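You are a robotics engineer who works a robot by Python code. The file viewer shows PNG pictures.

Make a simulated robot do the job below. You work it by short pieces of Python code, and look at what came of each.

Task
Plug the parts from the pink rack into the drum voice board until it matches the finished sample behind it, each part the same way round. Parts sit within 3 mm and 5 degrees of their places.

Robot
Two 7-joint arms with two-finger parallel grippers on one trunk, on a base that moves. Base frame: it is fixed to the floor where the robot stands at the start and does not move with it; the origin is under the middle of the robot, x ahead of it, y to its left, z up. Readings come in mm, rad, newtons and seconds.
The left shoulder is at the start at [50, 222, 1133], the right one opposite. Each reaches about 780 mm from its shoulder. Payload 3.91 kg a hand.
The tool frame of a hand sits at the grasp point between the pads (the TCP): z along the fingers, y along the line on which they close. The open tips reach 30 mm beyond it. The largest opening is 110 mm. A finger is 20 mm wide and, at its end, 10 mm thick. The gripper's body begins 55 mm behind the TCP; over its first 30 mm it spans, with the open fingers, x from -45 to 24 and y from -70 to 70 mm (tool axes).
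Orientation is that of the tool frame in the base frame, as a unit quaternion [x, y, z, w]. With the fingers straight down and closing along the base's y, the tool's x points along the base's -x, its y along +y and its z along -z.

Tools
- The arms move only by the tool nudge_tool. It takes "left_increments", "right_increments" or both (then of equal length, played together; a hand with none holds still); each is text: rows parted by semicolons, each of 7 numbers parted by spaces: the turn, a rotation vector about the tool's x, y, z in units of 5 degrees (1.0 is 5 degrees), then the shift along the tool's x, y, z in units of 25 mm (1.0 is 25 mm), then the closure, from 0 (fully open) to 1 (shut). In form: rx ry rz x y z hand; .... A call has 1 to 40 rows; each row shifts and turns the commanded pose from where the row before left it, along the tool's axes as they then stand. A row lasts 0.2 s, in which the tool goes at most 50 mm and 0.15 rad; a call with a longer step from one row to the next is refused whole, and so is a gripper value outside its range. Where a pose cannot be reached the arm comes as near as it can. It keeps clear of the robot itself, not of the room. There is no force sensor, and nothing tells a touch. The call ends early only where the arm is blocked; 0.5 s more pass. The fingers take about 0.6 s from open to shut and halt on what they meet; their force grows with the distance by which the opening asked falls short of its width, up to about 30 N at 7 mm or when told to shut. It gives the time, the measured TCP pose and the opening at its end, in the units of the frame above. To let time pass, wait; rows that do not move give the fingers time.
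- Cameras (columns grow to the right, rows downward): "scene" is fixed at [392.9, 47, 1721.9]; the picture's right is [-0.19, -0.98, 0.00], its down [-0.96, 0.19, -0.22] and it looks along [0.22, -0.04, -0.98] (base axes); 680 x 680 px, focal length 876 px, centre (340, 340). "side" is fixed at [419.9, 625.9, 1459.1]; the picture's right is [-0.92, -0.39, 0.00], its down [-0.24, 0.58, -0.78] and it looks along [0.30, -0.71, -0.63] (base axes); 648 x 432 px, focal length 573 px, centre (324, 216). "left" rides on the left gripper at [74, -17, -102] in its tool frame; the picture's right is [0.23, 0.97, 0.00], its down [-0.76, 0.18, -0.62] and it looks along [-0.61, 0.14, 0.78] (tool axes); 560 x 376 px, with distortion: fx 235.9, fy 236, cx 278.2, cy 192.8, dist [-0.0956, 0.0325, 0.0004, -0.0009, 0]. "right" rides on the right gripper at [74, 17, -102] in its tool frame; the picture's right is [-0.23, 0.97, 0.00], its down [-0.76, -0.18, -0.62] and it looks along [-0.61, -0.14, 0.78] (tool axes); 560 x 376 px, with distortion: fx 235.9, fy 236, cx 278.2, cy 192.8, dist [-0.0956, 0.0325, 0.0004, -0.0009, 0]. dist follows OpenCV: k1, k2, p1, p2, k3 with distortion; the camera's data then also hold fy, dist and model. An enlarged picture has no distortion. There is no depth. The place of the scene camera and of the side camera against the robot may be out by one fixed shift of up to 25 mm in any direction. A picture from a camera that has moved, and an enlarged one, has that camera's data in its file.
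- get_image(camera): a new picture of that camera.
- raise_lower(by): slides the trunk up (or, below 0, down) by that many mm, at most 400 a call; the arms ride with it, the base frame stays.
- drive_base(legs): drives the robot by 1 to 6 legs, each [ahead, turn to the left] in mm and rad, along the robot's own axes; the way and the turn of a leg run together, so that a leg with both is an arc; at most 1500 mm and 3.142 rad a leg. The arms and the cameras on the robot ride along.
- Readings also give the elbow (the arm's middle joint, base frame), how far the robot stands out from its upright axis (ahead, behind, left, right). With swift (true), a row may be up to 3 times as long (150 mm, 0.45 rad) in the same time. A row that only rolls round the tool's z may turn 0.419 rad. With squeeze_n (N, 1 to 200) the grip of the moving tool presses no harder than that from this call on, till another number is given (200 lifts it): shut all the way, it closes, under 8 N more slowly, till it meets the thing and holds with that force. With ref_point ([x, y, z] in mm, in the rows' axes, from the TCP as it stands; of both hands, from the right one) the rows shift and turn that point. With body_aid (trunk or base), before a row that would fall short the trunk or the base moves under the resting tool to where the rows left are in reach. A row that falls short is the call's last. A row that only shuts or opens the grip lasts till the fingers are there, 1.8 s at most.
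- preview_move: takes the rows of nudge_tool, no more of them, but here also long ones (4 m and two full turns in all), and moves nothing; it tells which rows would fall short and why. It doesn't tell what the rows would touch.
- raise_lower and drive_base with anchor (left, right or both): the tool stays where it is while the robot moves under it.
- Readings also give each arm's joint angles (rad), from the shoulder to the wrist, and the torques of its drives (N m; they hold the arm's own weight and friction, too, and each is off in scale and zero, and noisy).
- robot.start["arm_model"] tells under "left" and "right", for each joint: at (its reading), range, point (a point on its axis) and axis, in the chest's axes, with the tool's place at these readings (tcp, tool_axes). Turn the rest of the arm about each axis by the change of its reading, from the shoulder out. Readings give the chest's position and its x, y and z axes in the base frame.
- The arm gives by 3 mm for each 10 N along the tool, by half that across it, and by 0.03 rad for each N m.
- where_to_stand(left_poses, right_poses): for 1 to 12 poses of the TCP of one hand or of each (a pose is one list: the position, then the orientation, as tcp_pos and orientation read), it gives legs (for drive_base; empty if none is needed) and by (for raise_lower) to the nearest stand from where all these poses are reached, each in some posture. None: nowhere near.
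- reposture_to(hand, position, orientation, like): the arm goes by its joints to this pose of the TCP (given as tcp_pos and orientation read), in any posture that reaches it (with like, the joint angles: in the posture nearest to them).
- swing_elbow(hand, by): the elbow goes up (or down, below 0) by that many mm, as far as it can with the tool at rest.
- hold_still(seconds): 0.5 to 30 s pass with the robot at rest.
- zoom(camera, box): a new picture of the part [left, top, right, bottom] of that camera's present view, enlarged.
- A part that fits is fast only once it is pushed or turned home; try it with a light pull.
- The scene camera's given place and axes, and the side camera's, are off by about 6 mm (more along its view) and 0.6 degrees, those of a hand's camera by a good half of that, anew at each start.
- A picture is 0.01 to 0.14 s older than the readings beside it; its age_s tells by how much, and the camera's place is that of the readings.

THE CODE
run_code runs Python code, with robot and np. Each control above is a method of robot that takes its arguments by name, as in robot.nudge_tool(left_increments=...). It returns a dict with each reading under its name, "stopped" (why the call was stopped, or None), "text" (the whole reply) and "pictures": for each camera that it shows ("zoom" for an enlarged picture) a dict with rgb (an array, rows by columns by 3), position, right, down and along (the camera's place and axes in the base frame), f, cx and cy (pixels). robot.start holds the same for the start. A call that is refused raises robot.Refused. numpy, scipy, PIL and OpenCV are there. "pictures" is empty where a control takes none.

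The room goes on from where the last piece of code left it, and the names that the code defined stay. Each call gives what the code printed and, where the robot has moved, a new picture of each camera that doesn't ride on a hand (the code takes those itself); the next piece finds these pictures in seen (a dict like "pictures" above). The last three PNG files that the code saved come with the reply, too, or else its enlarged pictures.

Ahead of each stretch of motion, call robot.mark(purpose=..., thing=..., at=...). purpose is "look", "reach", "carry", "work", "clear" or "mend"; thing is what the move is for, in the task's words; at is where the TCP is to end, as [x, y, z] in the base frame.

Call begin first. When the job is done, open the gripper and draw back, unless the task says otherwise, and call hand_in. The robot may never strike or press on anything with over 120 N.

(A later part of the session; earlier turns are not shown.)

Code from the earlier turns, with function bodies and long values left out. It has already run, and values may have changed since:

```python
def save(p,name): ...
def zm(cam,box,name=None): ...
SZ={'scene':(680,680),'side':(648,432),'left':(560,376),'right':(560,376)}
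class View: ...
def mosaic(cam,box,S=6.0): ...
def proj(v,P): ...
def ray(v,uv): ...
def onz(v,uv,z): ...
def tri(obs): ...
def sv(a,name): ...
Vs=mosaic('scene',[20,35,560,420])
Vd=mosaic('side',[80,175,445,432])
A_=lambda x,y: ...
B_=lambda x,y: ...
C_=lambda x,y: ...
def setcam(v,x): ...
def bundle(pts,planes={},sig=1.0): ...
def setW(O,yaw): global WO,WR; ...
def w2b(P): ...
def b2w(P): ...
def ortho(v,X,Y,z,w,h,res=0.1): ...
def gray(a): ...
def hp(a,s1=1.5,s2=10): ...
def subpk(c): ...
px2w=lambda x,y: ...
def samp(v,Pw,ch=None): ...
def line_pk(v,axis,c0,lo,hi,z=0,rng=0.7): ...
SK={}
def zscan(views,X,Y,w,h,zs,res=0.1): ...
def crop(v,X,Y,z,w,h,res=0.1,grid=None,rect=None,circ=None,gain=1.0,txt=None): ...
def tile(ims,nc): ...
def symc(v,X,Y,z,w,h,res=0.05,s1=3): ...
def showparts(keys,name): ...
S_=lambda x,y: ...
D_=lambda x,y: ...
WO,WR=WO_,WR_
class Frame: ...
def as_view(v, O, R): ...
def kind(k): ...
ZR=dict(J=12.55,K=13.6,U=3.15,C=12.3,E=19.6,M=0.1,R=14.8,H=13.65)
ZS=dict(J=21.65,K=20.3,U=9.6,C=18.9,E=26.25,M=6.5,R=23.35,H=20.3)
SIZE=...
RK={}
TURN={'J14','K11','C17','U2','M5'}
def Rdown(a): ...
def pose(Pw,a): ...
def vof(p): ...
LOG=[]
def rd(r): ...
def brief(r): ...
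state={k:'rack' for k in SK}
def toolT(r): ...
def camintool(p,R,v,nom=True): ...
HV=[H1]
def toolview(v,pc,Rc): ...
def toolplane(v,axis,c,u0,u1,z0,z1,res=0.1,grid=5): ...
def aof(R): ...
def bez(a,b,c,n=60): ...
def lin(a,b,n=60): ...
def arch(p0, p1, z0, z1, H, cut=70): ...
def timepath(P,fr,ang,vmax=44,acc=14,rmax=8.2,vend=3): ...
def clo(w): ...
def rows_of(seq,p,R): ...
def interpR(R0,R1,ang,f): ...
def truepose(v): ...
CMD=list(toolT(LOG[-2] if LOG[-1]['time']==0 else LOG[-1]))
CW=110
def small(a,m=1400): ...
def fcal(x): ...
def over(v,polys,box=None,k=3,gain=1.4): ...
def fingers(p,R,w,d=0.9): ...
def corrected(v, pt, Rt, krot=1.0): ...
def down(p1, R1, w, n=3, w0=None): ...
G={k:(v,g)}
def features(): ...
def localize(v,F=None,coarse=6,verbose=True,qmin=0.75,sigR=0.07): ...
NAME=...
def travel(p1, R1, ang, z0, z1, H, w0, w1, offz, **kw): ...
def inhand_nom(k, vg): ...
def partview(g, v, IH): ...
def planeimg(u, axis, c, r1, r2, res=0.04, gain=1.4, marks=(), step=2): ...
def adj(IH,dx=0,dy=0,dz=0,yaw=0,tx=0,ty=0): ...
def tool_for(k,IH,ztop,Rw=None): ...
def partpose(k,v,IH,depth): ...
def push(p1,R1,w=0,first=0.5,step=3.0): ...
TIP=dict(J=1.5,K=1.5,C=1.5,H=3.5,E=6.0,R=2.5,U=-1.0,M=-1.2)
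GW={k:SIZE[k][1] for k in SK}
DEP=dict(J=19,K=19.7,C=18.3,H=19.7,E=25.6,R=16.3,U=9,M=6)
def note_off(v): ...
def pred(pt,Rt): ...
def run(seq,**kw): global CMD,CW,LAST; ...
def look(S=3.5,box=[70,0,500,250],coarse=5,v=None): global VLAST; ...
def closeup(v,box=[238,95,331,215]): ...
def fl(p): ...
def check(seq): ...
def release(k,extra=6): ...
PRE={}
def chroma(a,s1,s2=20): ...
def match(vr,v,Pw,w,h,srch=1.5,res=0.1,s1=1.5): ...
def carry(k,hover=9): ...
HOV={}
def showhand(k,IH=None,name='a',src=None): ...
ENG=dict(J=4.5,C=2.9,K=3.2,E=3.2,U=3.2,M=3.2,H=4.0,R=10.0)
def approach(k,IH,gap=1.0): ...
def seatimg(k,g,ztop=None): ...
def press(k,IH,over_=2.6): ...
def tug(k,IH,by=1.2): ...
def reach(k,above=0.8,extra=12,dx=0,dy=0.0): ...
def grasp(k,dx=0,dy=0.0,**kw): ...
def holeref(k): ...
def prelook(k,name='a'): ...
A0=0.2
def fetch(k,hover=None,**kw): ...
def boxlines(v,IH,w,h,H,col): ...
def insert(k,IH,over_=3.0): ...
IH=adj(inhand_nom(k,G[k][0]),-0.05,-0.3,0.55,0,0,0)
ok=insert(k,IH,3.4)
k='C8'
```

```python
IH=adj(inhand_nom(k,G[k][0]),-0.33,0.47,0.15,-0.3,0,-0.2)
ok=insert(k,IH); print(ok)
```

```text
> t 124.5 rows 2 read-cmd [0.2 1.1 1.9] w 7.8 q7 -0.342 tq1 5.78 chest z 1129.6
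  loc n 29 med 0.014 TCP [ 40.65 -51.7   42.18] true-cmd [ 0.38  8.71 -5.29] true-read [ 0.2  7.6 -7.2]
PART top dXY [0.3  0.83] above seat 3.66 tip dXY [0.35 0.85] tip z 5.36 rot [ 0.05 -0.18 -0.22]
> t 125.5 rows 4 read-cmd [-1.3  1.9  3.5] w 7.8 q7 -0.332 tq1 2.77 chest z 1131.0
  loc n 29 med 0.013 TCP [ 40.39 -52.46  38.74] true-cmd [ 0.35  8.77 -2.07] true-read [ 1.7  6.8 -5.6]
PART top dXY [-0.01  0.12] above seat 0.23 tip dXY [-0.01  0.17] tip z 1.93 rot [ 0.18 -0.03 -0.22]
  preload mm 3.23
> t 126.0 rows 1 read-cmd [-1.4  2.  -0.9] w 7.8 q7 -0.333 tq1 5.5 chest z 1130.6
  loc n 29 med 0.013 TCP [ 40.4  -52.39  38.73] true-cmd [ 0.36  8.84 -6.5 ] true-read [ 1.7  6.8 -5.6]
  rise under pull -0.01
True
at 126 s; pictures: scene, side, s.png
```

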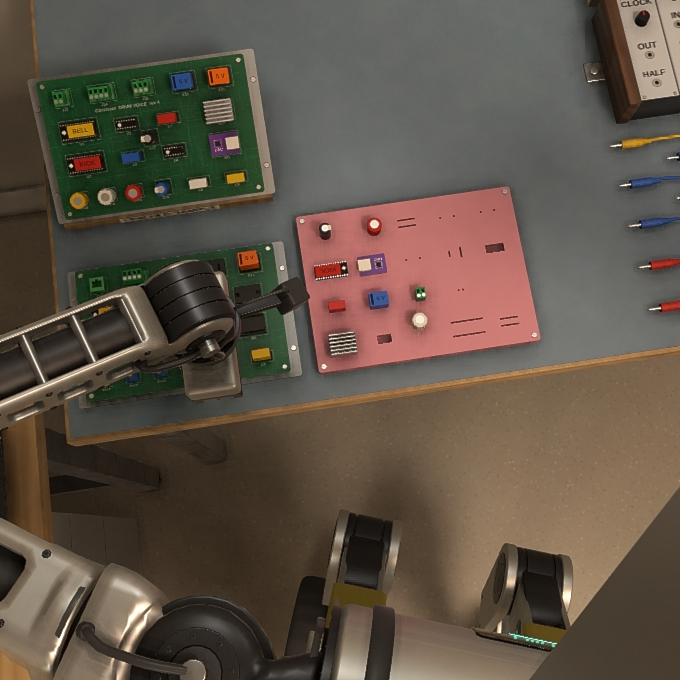

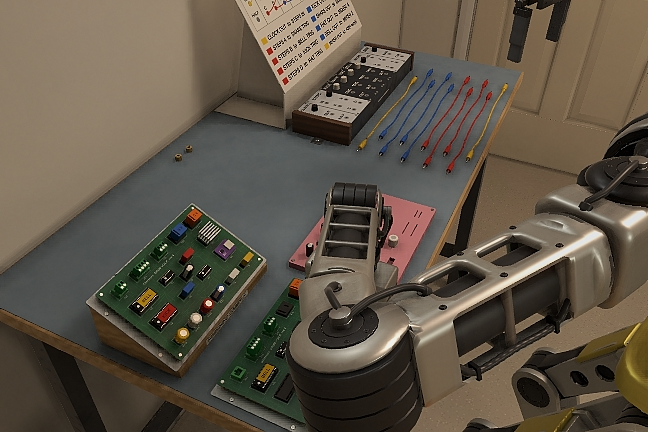

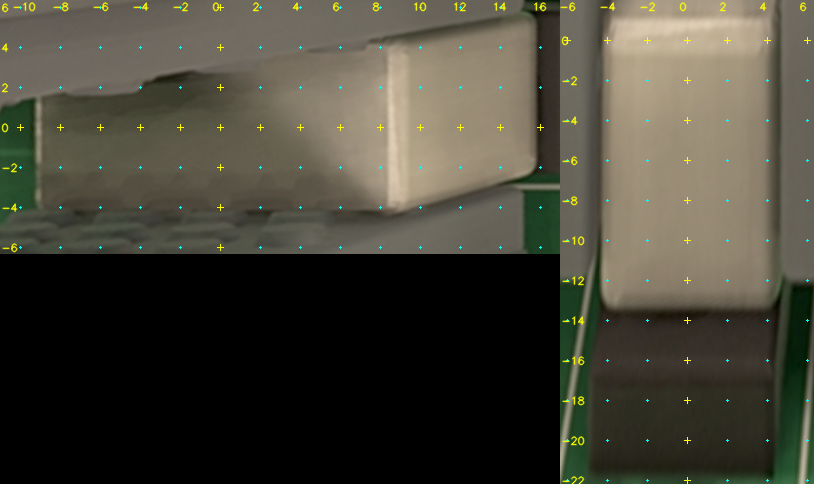

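```python
release('C8')
k='J13'; v=reach(k,above=17,extra=5.5)
pt=w2b([*RK[k],TIP['J']+30.5]); p1,R1=corrected(v,pt,Rdown(A0))
robot.mark(purpose='reach',thing=NAME[k],at=fl(p1))
run(down(p1,R1,CW,4)); v=look(); print('  miss',(v.pt-pt)@WR); PRE[k]=(v,closeup(v))
if abs(((v.pt-pt)@WR)[1])<0.5 and np.abs(v.pt-pt).max()<1.2:
    run([(CMD[0],CMD[1],0)]); state[k]='hand'; v=look(); G[k]=(v,closeup(v))
else: grasp(k)
assert 9.5<LAST['left_width']<12.5
carry(k,9); showhand(k); print(holeref(k))
```

```text
> t 126.5 rows 1 read-cmd [0.6 1.2 0. ] w 14.7 q7 -0.328 tq1 5.68 chest z 1130.8
> t 128.9 rows 10 read-cmd [-0.7  1.5  0.3] w 16.5 q7 -0.003 tq1 11.74 chest z 1130.9
  loc n 11 med 0.083 TCP [258.25 -10.25  48.8 ] true-cmd [ 3.13  9.78 -6.18] true-read [ 3.9  8.3 -6.5]
  miss [-0.32  1.   -0.2 ]
> t 130.1 rows 4 read-cmd [0.2 0.2 0.3] w 16.5 q7 0.002 tq1 11.46 chest z 1130.9
  loc n 10 med 0.060 TCP [258.64 -12.33  32.87] true-cmd [ 3.2   8.69 -5.8 ] true-read [ 3.   8.5 -6.1]
  miss [ 0.07 -1.08  0.37]
> t 130.8 rows 2 read-cmd [1.8 1.2 1. ] w 10.8 q7 0.0 tq1 11.09 chest z 1130.9
  loc n 9 med 0.070 TCP [259.   -11.62  31.62] true-cmd [ 3.63  8.33 -6.19] true-read [ 1.8  7.1 -7.1]
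  miss [ 0.43 -0.37 -0.38]
> t 133.9 rows 14 read-cmd [ 0.9  0.6 -0.5] w 10.8 q7 -0.935 tq1 6.42 chest z 1132.6
  loc n 29 med 0.021 TCP [-83.53  52.4   49.62] true-cmd [ 0.08  9.02 -5.39] true-read [-0.9  8.5 -4.9]
  miss [ 0.7   0.35 -0.1 ]
1.0
at 134 s; pictures: scene, side, a.png
```

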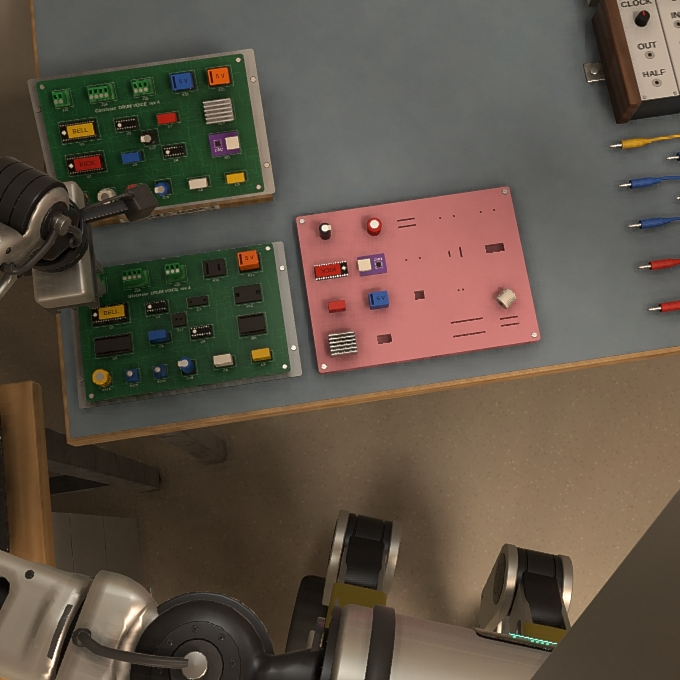

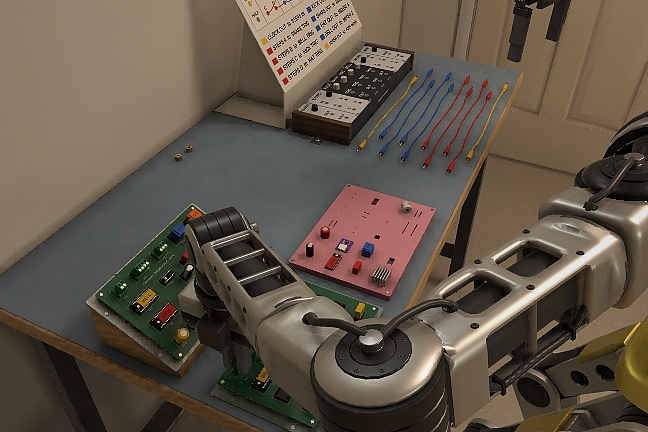

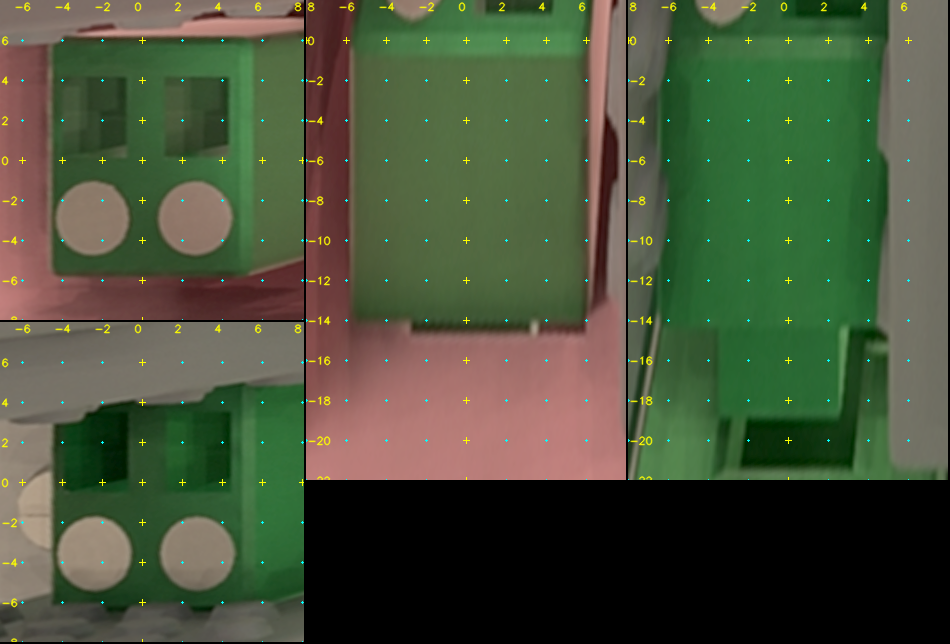

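```python
sv(tile([u.img[250:850,700:1300] for u in HV[-4:-1]],3),'a')
def fixed(cam,Pw):
    V={'scene':Vs,'side':Vd}[cam]; W,H=SZ[cam]; uv=proj(V,w2b(Pw)); c=(uv-[V.cx,V.cy])/6+[W/2,H/2]
    u=mosaic(cam,[c[0]-W/12,c[1]-H/12,c[0]+W/12,c[1]+H/12]); u.pos=V.pos.copy(); u.R=V.R.copy(); return u
ks_=fixed('scene',[348,-28,6]); kd_=fixed('side',[348,-28,6])
sv(ks_.img,'b'); sv(over(kd_,[],[200,120,450,320],4,1.1),'c')
```

```text
at 134 s; pictures: a.png, b.png, c.png
```

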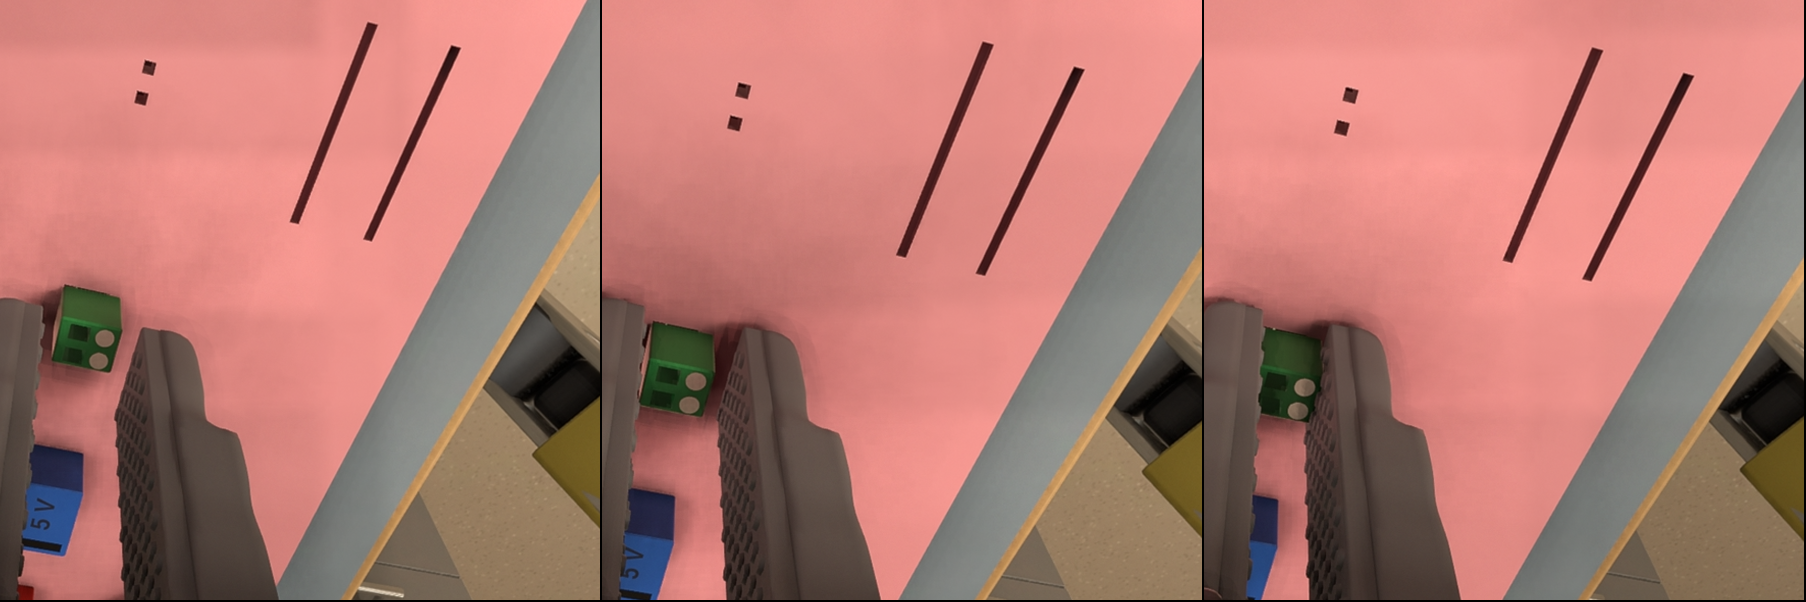

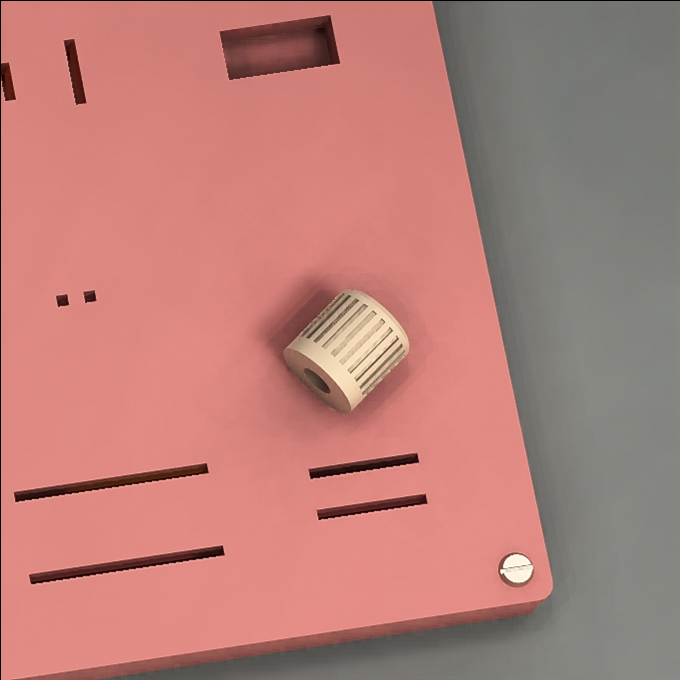

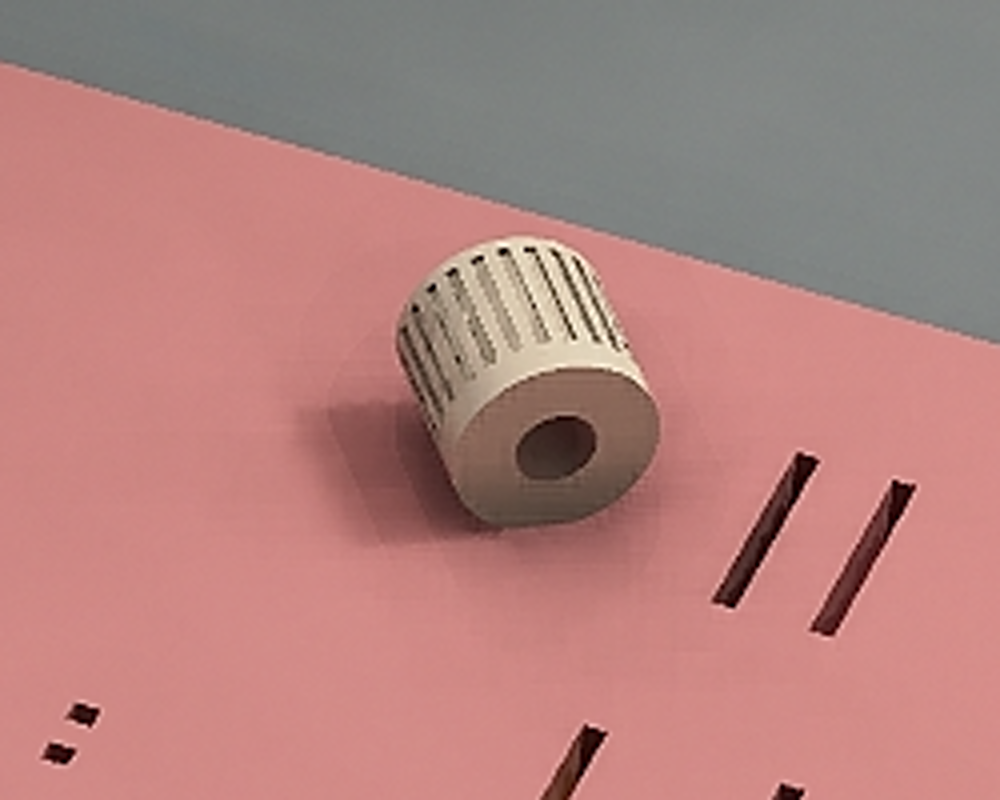

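```python
sv(tile([small(u.img,900) for u in (HV[-4],HV[-3])],2),'a')
i=[j for j,d in enumerate(LOG) if abs(d['time']-128.9)<0.06][0]
c0,c1=LOG[i-1]['cmd'],LOG[i]['cmd']; offz=6.0
P,fr=arch(c0[0],c1[0],WO[2]+58+offz,WO[2]+54+offz,WO[2]+76+offz,cut=80); Q,f=timepath(P,fr,0)
print(b2w(Q)+[3,9,-36])
for d in LOG[i-2:i+2]: print(d['time'],d['left_joint angles'],d['left_elbow'],d['chest position'],d['left_width'])
ks2=fixed('scene',[348,-28,6]); print(np.abs(ks2.img.astype(float)-ks_.img).mean(),robot.get_image(camera='scene')['text'])
sv(tile([crop(u,350,-28,5.5,36,36,0.06) for u in (ks_,ks2)],2),'b')
```

```text
[[ 43.04 -52.23  18.99]
 [ 46.03 -51.66  34.33]
 [ 65.66 -47.9   42.13]
 [100.12 -41.3   45.61]
 [142.64 -33.15  46.  ]
 [184.92 -25.05  45.97]
 [220.41 -18.25  43.92]
 [245.87 -13.37  37.94]
 [257.8  -11.08  26.66]
 [258.11 -11.02  18.97]]
126.0 [1.396, 1.419, -1.747, 2.272, -1.819, 1.33, -0.333] [479.9, 395.2, 1117.0] [176.3, -34.9, 1130.6] 7.8
126.5 [1.395, 1.415, -1.745, 2.274, -1.822, 1.328, -0.328] [480.3, 393.6, 1116.2] [176.1, -35.0, 1130.8] 14.7
128.9 [1.398, 0.641, -1.625, 1.84, -1.751, 1.452, -0.003] [597.7, 205.3, 1082.9] [176.1, -35.0, 1130.9] 16.5
130.1 [1.37, 0.634, -1.641, 1.831, -1.784, 1.426, 0.002] [599.1, 202.0, 1079.2] [176.1, -35.0, 1130.9] 16.5
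0.5661908881199539 taken
at 134 s; pictures: a.png, b.png
```

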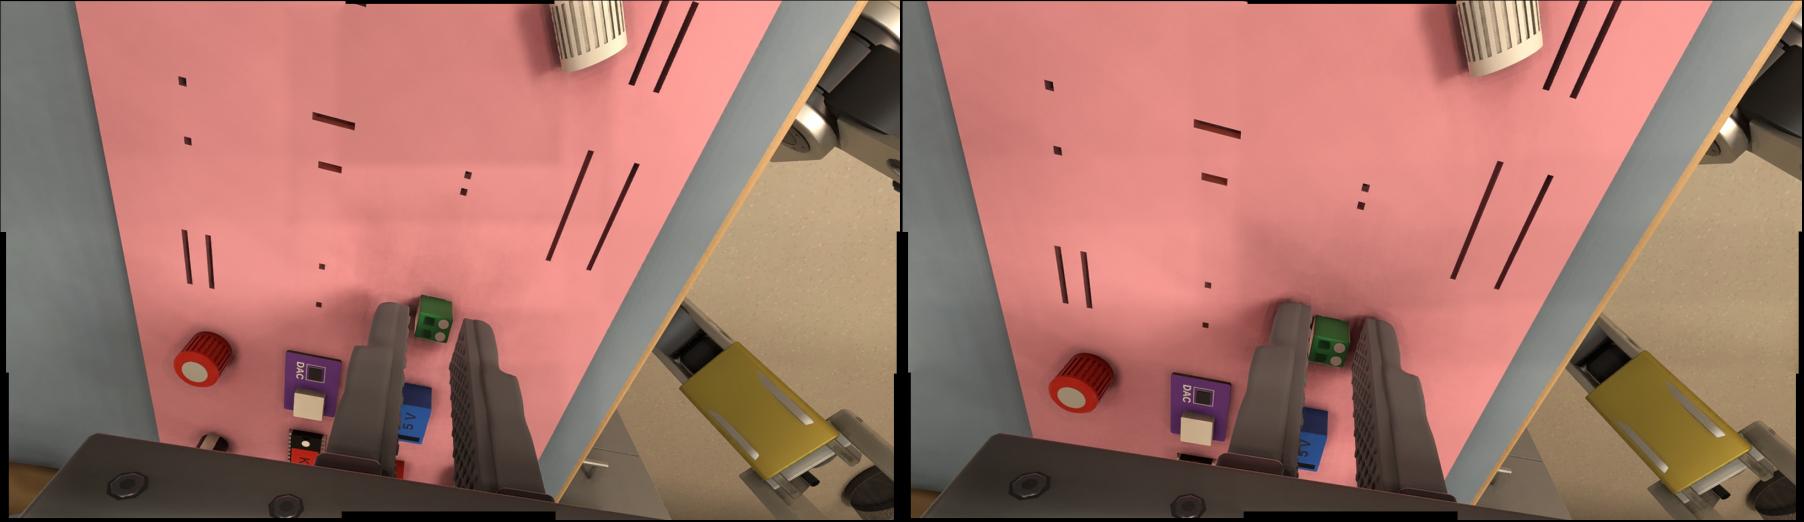

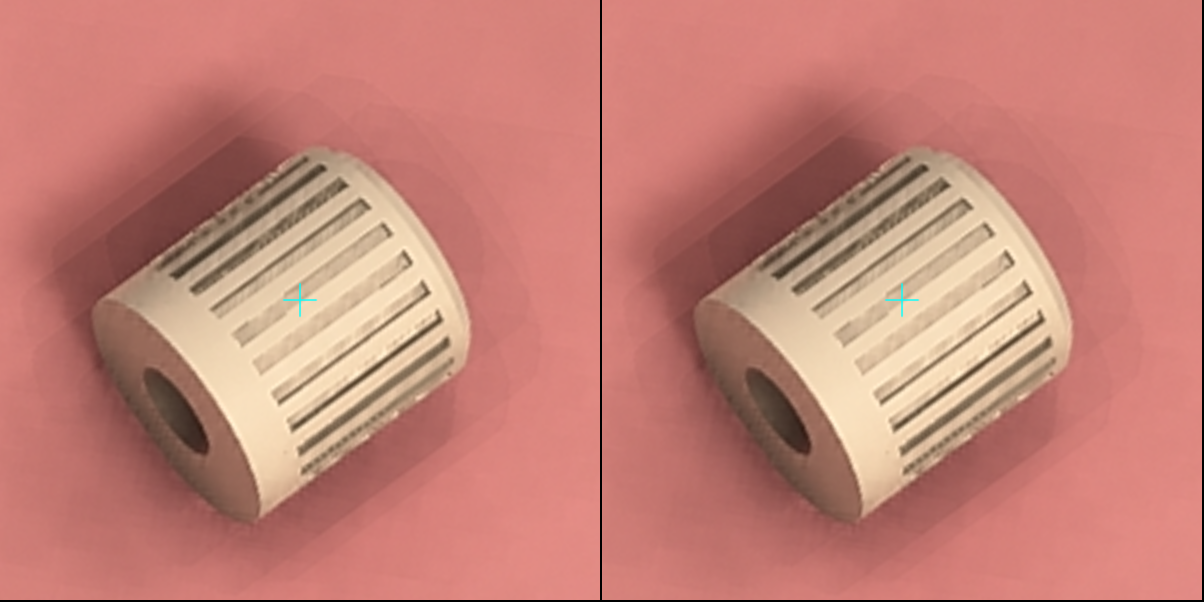

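```python
state['RV19']='lying'
IH=adj(inhand_nom(k,G[k][0]),0.15,-0.58,-0.05,0,0.2,0)
ok=insert(k,IH); print(ok)
```

```text
> t 134.7 rows 2 read-cmd [-0.1  0.7  0.1] w 10.8 q7 -0.939 tq1 6.03 chest z 1132.6
  loc n 29 med 0.020 TCP [-84.51  52.56  45.66] true-cmd [-0.05  8.89 -5.99] true-read [ 0.1  8.2 -6.1]
PART top dXY [-0.12 -0.06] above seat 4.90 tip dXY [-0.11  0.02] tip z 7.55 rot [ 0.23 -0.03 -0.06]
> t 135.8 rows 4 read-cmd [0.1 0.7 3.6] w 10.8 q7 -0.939 tq1 5.08 chest z 1132.8
  loc n 29 med 0.021 TCP [-84.83  52.6   40.43] true-cmd [-0.5   8.79 -3.32] true-read [-0.6  8.1 -6.9]
PART top dXY [-0.45  0.  ] above seat -0.33 tip dXY [-0.45  0.1 ] tip z 2.32 rot [ 0.3  -0.   -0.03]
  preload mm 2.67
> t 136.3 rows 1 read-cmd [ 0.1  0.7 -0.3] w 10.8 q7 -0.939 tq1 6.7 chest z 1133.1
  loc n 29 med 0.021 TCP [-84.83  52.63  40.44] true-cmd [-0.5   8.82 -7.18] true-read [-0.6  8.2 -6.9]
  rise under pull 0.01
True
at 136 s; pictures: scene, side, s.png
```

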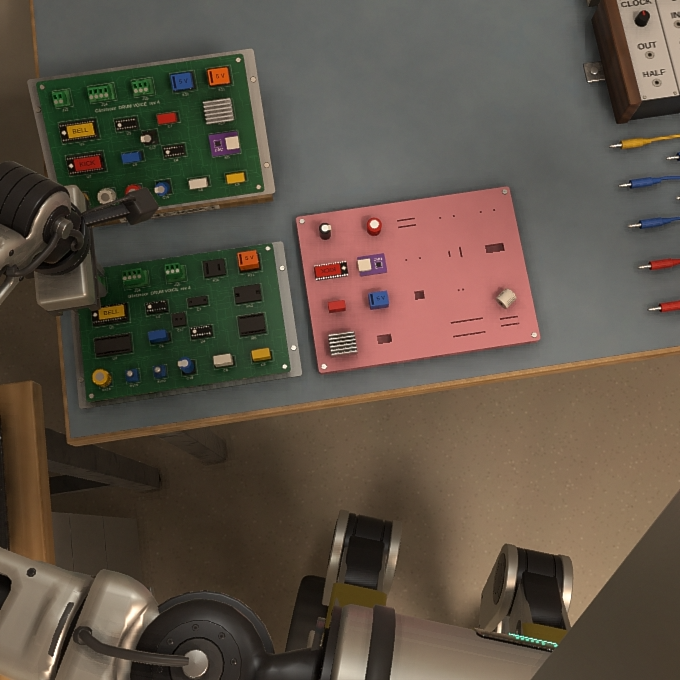

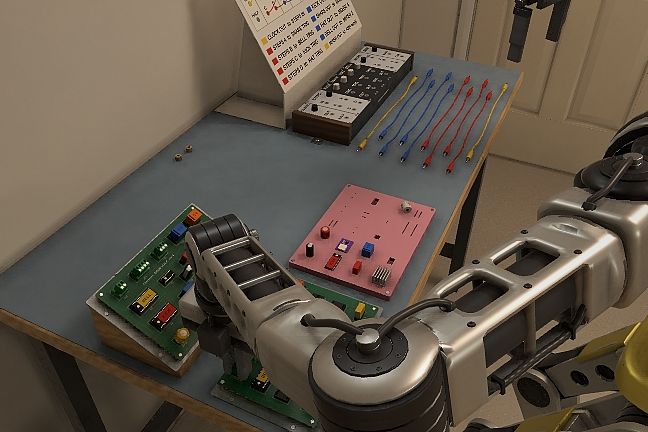

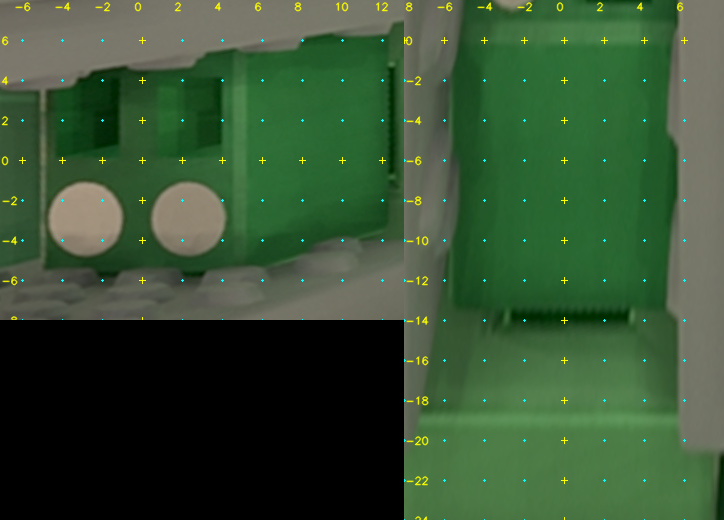

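```python
SLOW=dict(vmax=38,acc=10,cut=90)
def reach(k,above=0.8,extra=12,dx=0,dy=0.0):
    v=HV[-1]; kd=kind(k)
    pt=w2b([RK[k][0]+dx,RK[k][1]+dy,TIP[kd]+30+above]); p1,R1=pred(pt,Rdown(A0))
    ang=-180 if abs(aof(CMD[1]))>90 else 0
    seq=travel(p1,R1,ang,max(b2w(v.pt)[2]+20,64),70,100,CW,GW[k]+extra,p1[2]-pt[2],**SLOW)
    seq=[(q,R,CW if b2w(q)[2]<6+62 and i<5 else GW[k]+extra) for i,(q,R,w) in enumerate(seq)]
    check(seq); robot.mark(purpose='reach',thing=NAME[k],at=fl(p1)); run(seq)
    v=look(); note_off(v); print('  miss',(v.pt-pt)@WR)
    PRE[k]=(v,closeup(v)); return v
def carry(k,hover=9):
    vg=G[k][0]; IH=inhand_nom(k,vg); kd=kind(k)
    pt,Rt=tool_for(k,IH,ZS[kd]+hover); p1,R1=pred(pt,Rt)
    low=b2w(vg.pt)[2]-(ZR[kd]-DEP[kd])   # TCP above the part's lowest point
    seq=travel(p1,R1,180 if k in TURN else 0,low+24,max(low+40,b2w(pt)[2]+16),max(low+68,b2w(pt)[2]+42),0,0,p1[2]-pt[2],**SLOW)
    check(seq); robot.mark(purpose='carry',thing=NAME[k],at=fl(p1)); run(seq)
    v=look(); note_off(v); print('  miss',(v.pt-pt)@WR); g=closeup(v); HOV[k]=(v,g); return v
rk=mosaic('scene',[295,200,410,375]); rk.pos=Vs.pos.copy(); rk.R=Vs.R.copy()
for kk in SK:
    if state[kk]=='rack':
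        w,h=SIZE[kk]; _,q,d=match(Vs,rk,np.array([*RK[kk],ZR[kind(kk)]]),w+2,h+2); print(kk,round(float(q),2),d[:2],end='; ')
print()
release('J13')
k='RV20'; fetch(k,hover=15)
```

```text
K10 0.97 [-0.01 -0.  ]; C7 0.94 [-0.03  0.  ]; H12 0.99 [ 0.03 -0.03]; C17 0.99 [-0.   -0.02]; U2 0.99 [-0.01 -0.02]; M5 0.97 [-0.01 -0.01]; RV20 0.99 [ 0.   -0.01]; 
> t 136.8 rows 1 read-cmd [0.9 1.4 0.7] w 17.7 q7 -0.939 tq1 6.86 chest z 1133.2
> t 140.3 rows 16 read-cmd [ 1.5  0.3 -0.2] w 28.2 q7 -0.309 tq1 13.23 chest z 1132.7
  loc n 9 med 0.103 TCP [223.04  71.47  34.1 ] true-cmd [ 4.24  8.97 -5.19] true-read [ 2.8  8.7 -5. ]
  miss [ 1.39 -0.18  0.8 ]
> t 141.0 rows 2 read-cmd [2.4 0.8 0.4] w 15.0 q7 -0.316 tq1 13.17 chest z 1132.7
  loc n 8 med 0.057 TCP [221.35  72.21  31.67] true-cmd [ 3.94  9.53 -6.02] true-read [ 1.5  8.7 -6.4]
  miss [-0.3   0.56 -0.83]
> t 144.4 rows 15 read-cmd [-0.6  0.9  1. ] w 15.0 q7 -0.59 tq1 3.71 chest z 1130.7
  loc n 33 med 0.012 TCP [-28.04 -52.27  55.02] true-cmd [ 0.38  8.19 -5.58] true-read [ 1.   7.3 -6.5]
  miss [ 0.44 -0.24 -0.21]
hole 1.0
at 144 s; pictures: scene, side, a.png
```

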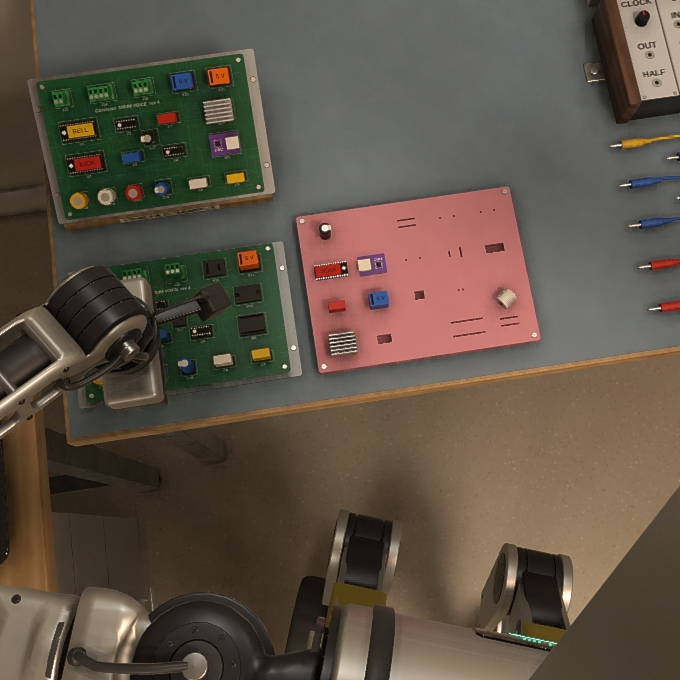

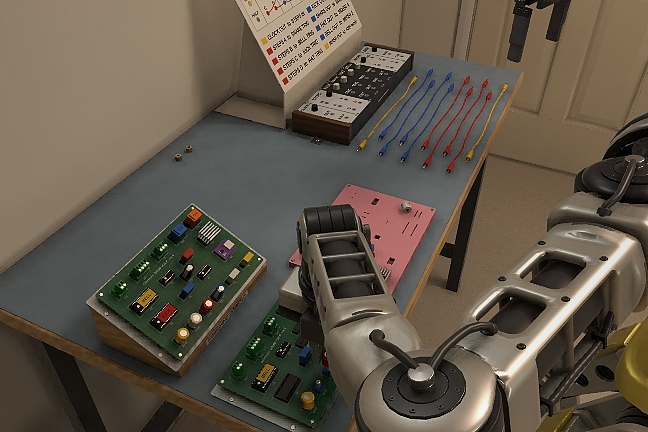

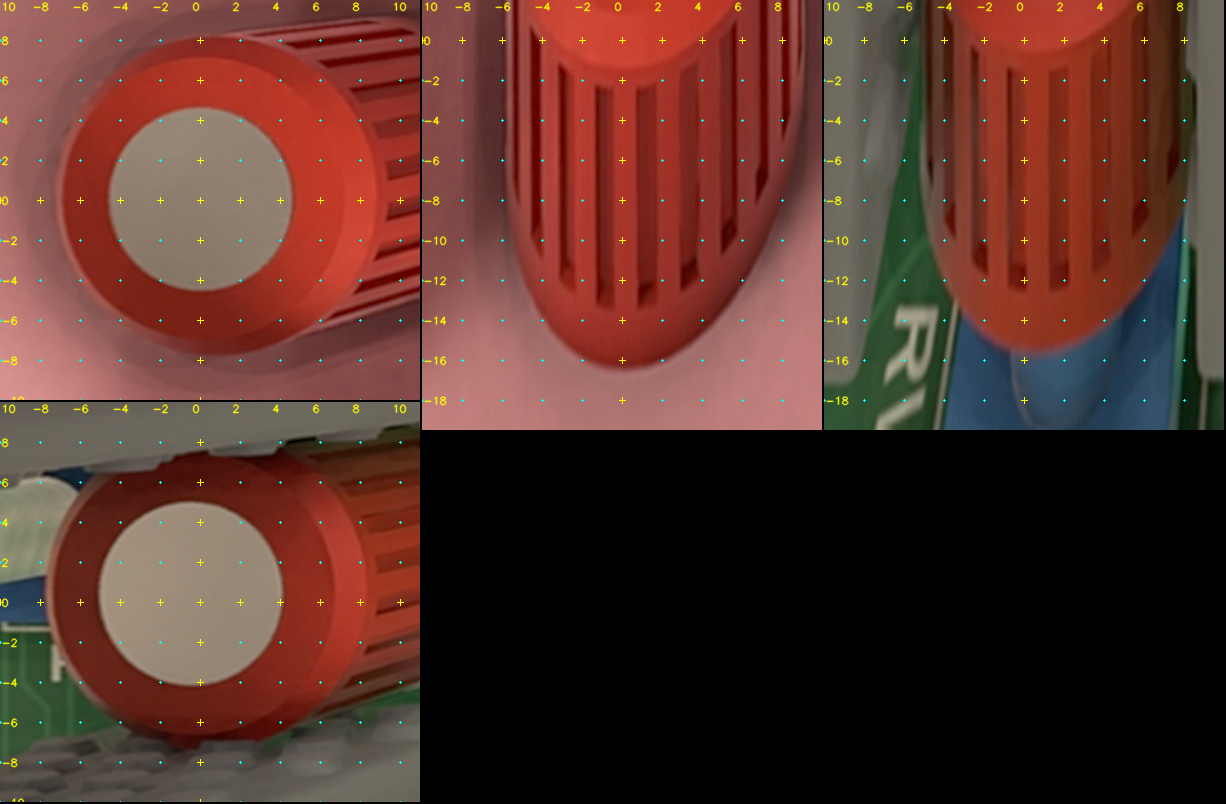

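```python
IH=adj(inhand_nom(k,G[k][0]),-0.36,0.45,0.1,0,0,-0.2)
ok=insert(k,IH); print(ok)
```

```text
> t 145.3 rows 2 read-cmd [0.6 1.3 0.1] w 15.0 q7 -0.588 tq1 3.82 chest z 1130.7
  loc n 32 med 0.014 TCP [-28.07 -52.32  51.07] true-cmd [ 0.37  8.34 -5.83] true-read [-0.2  7.1 -5.9]
PART top dXY [-0.01  0.16] above seat 10.95 tip dXY [-0.01  0.17] tip z 17.80 rot [ 0.02 -0.    0.04]
> t 146.6 rows 6 read-cmd [0.1 0.8 3.4] w 15.0 q7 -0.581 tq1 2.47 chest z 1130.9
  loc n 32 med 0.011 TCP [-28.21 -52.48  40.08] true-cmd [ 0.23  8.34 -2.87] true-read [ 0.1  7.5 -6.3]
PART top dXY [-0.15 -0.02] above seat -0.04 tip dXY [-0.14 -0.03] tip z 6.81 rot [-0.04 -0.    0.04]
  preload mm 2.96
> t 147.1 rows 1 read-cmd [-0.   0.8 -0.8] w 15.0 q7 -0.583 tq1 4.37 chest z 1130.5
  loc n 32 med 0.013 TCP [-28.23 -52.48  40.1 ] true-cmd [ 0.21  8.34 -7.02] true-read [ 0.2  7.6 -6.3]
  rise under pull 0.01
True
at 147 s; pictures: scene, side, s.png
```

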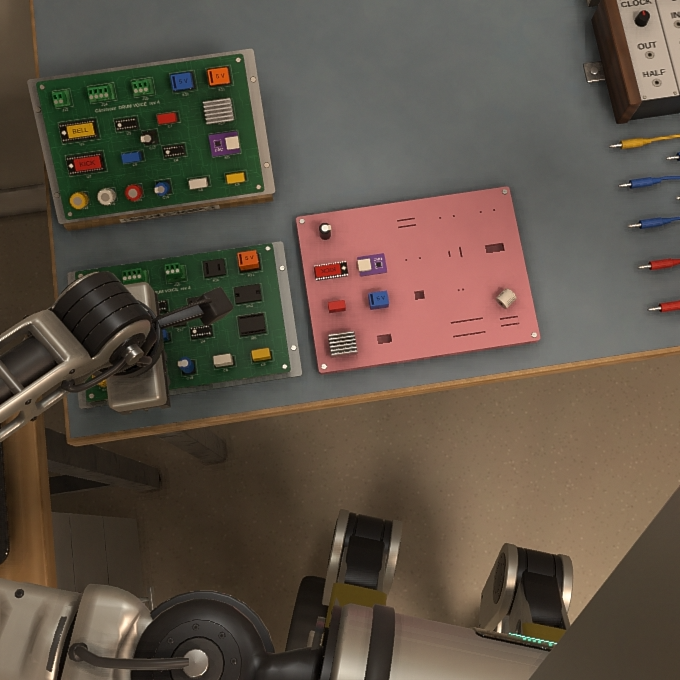

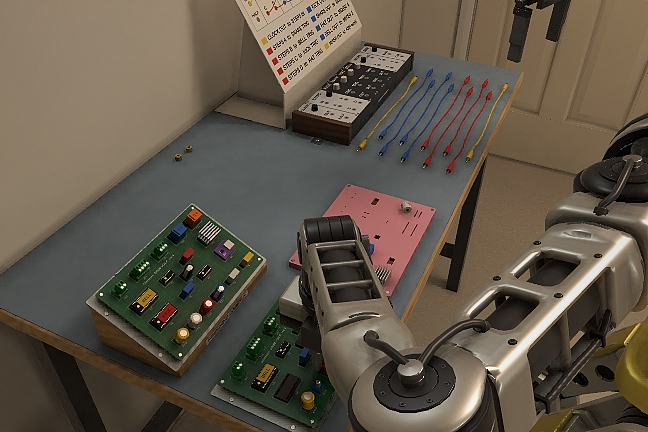

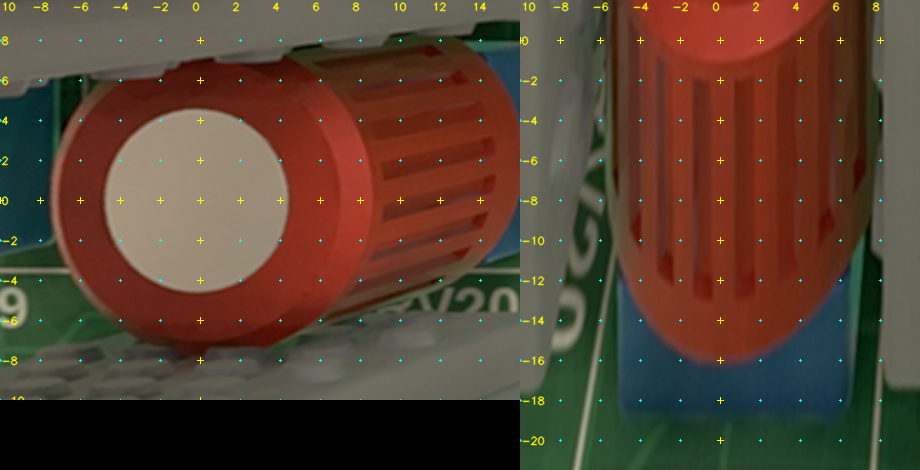

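```python
release('RV20')
GW['M5']=12.2; TIP['M']=1.8; DEP['M']=5.8; ENG['M']=3.9
k='M5'; v=reach(k,above=2.0,extra=10,dx=-4.5)
pre=as_view(PRE[k][1],w2b([*RK[k],3.7]),WR); pre2=as_view(PRE[k][1],w2b([*RK[k],0.1]),WR)
sv(tile([planeimg(pre,2,0,(-18,20),(-13,13),0.06),planeimg(pre2,2,0,(-18,20),(-13,13),0.06)],2),'a')
```

```text
> t 147.9 rows 1 read-cmd [0.6 1.9 0.6] w 21.9 q7 -0.583 tq1 4.23 chest z 1130.7
> t 151.3 rows 15 read-cmd [ 1.6  1.3 -0.8] w 21.9 q7 -0.19 tq1 11.07 chest z 1133.7
  loc n 11 med 0.095 TCP [209.61  31.61  33.41] true-cmd [ 3.98  9.37 -6.2 ] true-read [ 2.4  8.  -5.4]
  miss [ 1.    0.41 -0.39]
at 151 s; pictures: scene, side, a.png
```

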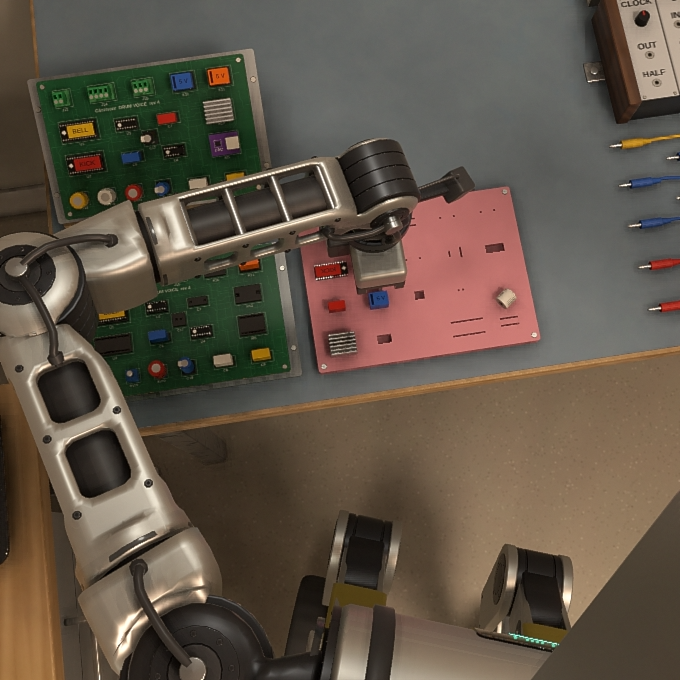

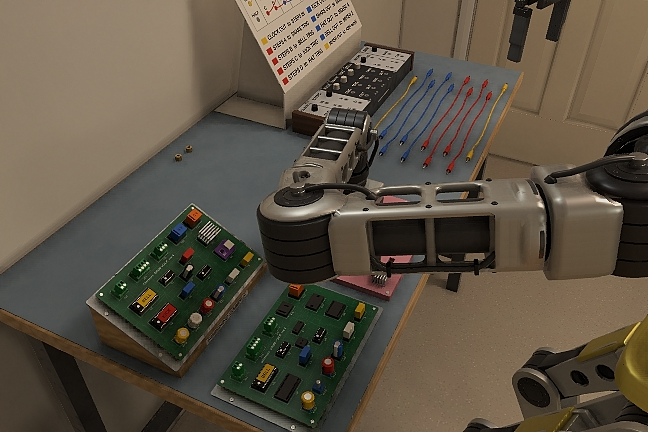

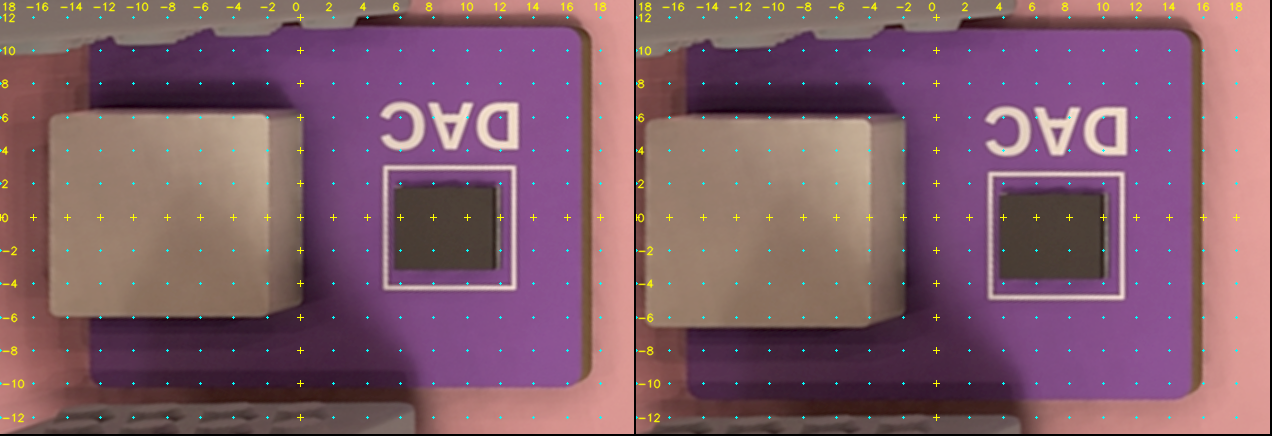

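```python
grasp(k,dx=-5.5,dy=0.05)
w=LAST['left_width']; assert 9.5<w<13,w
carry(k,8); showhand(k); print(holeref(k))
```

```text
> t 152.0 rows 2 read-cmd [2.6 0.4 0.6] w 10.7 q7 -0.199 tq1 11.67 chest z 1133.7
  loc n 7 med 0.039 TCP [207.49  30.74  32.03] true-cmd [ 3.85  8.86 -5.97] true-read [ 1.3  8.4 -6.5]
  miss [-0.12 -0.51  0.23]
> t 158.1 rows 28 read-cmd [-1.   1.2  1.4] w 10.7 q7 2.836 tq1 7.15 chest z 1126.8
  loc n 23 med 0.020 TCP [ 81.24 -16.94  46.9 ] true-cmd [ 1.44  8.4  -5.16] true-read [ 2.5  7.2 -6.6]
  miss [ 0.79 -1.19  0.47]
1.0
at 158 s; pictures: scene, side, a.png
```

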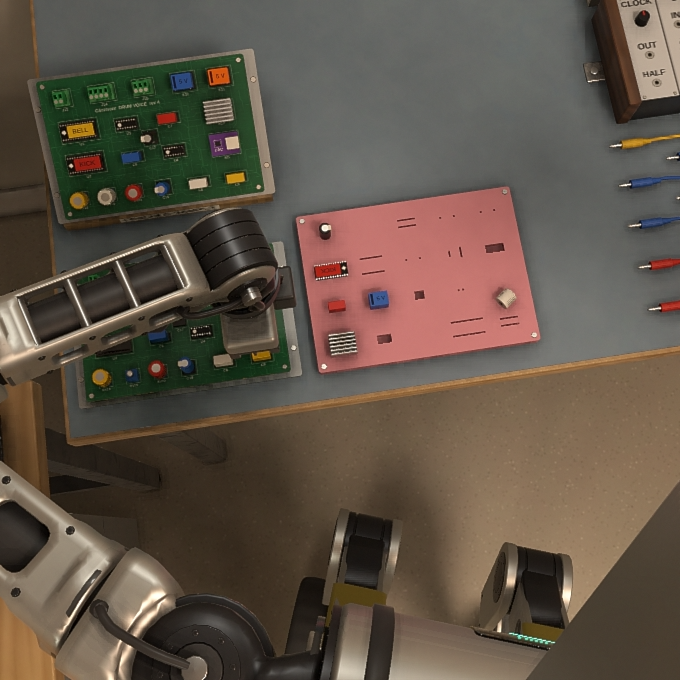

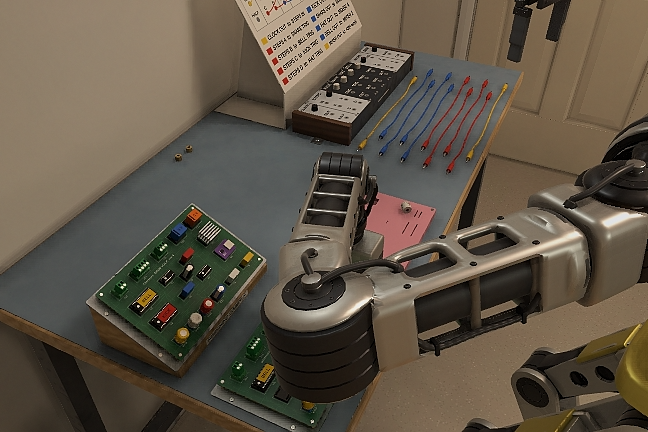

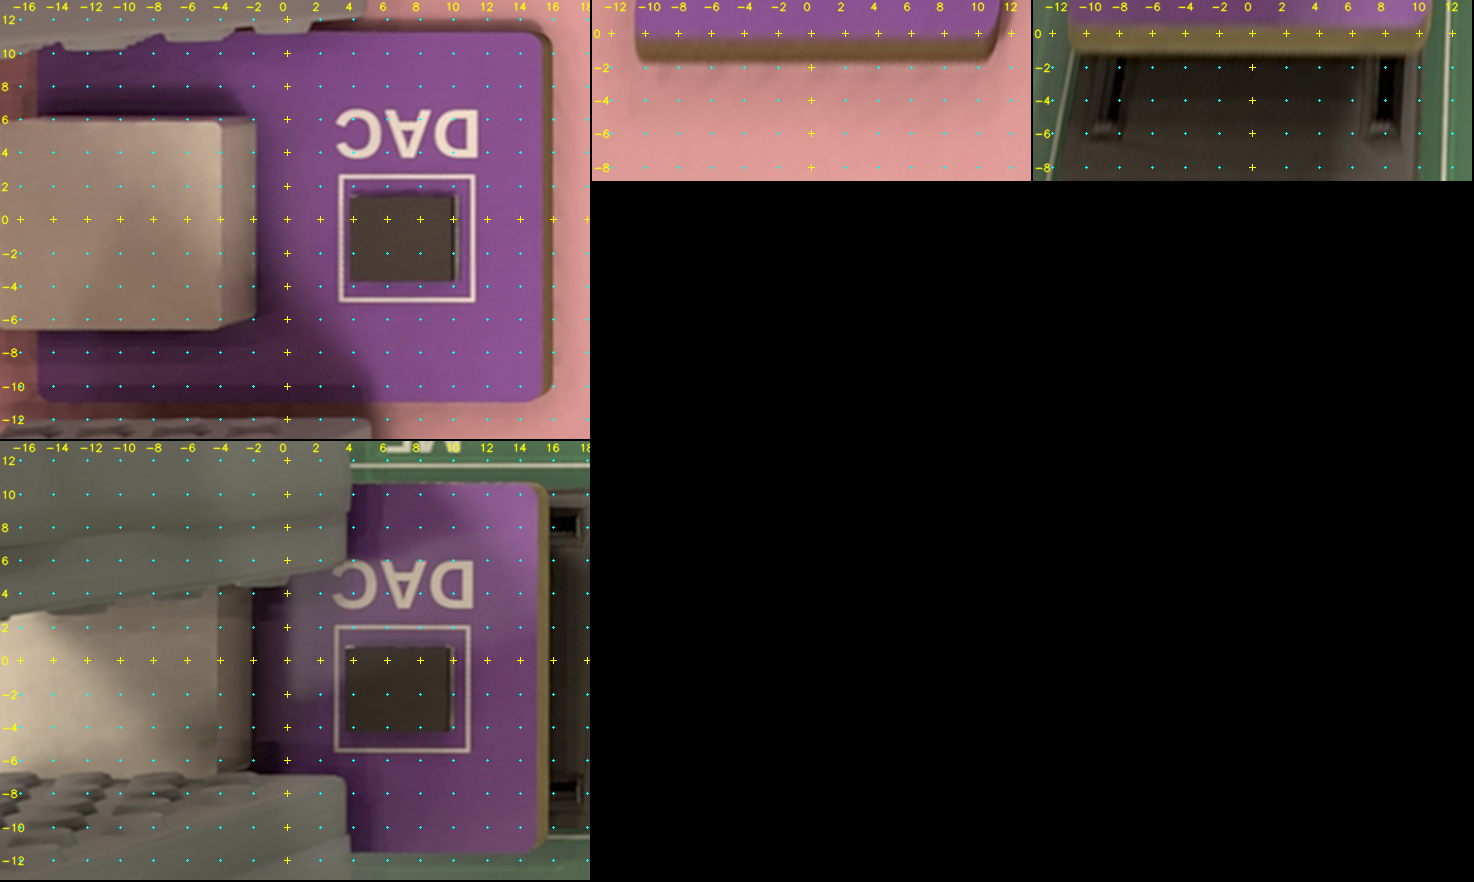

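```python
IH=adj(inhand_nom(k,G[k][0]),-0.02,-0.47,0.15,0,0,0)
ok=insert(k,IH,3.4); print(ok)
```

```text
> t 158.9 rows 2 read-cmd [0.7 1.4 0.3] w 10.7 q7 2.831 tq1 7.49 chest z 1126.8
  loc n 23 med 0.020 TCP [ 80.67 -15.54  42.85] true-cmd [ 1.68  9.07 -5.49] true-read [ 1.   7.7 -5.8]
PART top dXY [0.29 0.74] above seat 4.56 tip dXY [0.3  0.75] tip z 5.26 rot [ 0.1  -0.09 -0.1 ]
> t 159.9 rows 4 read-cmd [0.9 1.7 4.3] w 10.7 q7 2.834 tq1 4.52 chest z 1127.2
  loc n 22 med 0.023 TCP [ 80.23 -16.39  38.52] true-cmd [ 1.48  8.9  -1.85] true-read [ 0.6  7.2 -6.1]
PART top dXY [-0.22 -0.03] above seat 0.24 tip dXY [-0.22 -0.01] tip z 0.94 rot [ 0.24  0.02 -0.07]
  preload mm 3.64
> t 160.4 rows 1 read-cmd [ 0.9  1.8 -0.5] w 10.7 q7 2.833 tq1 7.86 chest z 1128.1
  loc n 22 med 0.023 TCP [ 80.15 -16.28  38.57] true-cmd [ 1.4   9.   -6.64] true-read [ 0.5  7.2 -6.2]
  rise under pull 0.05
True
at 160 s; pictures: scene, side, s.png
```

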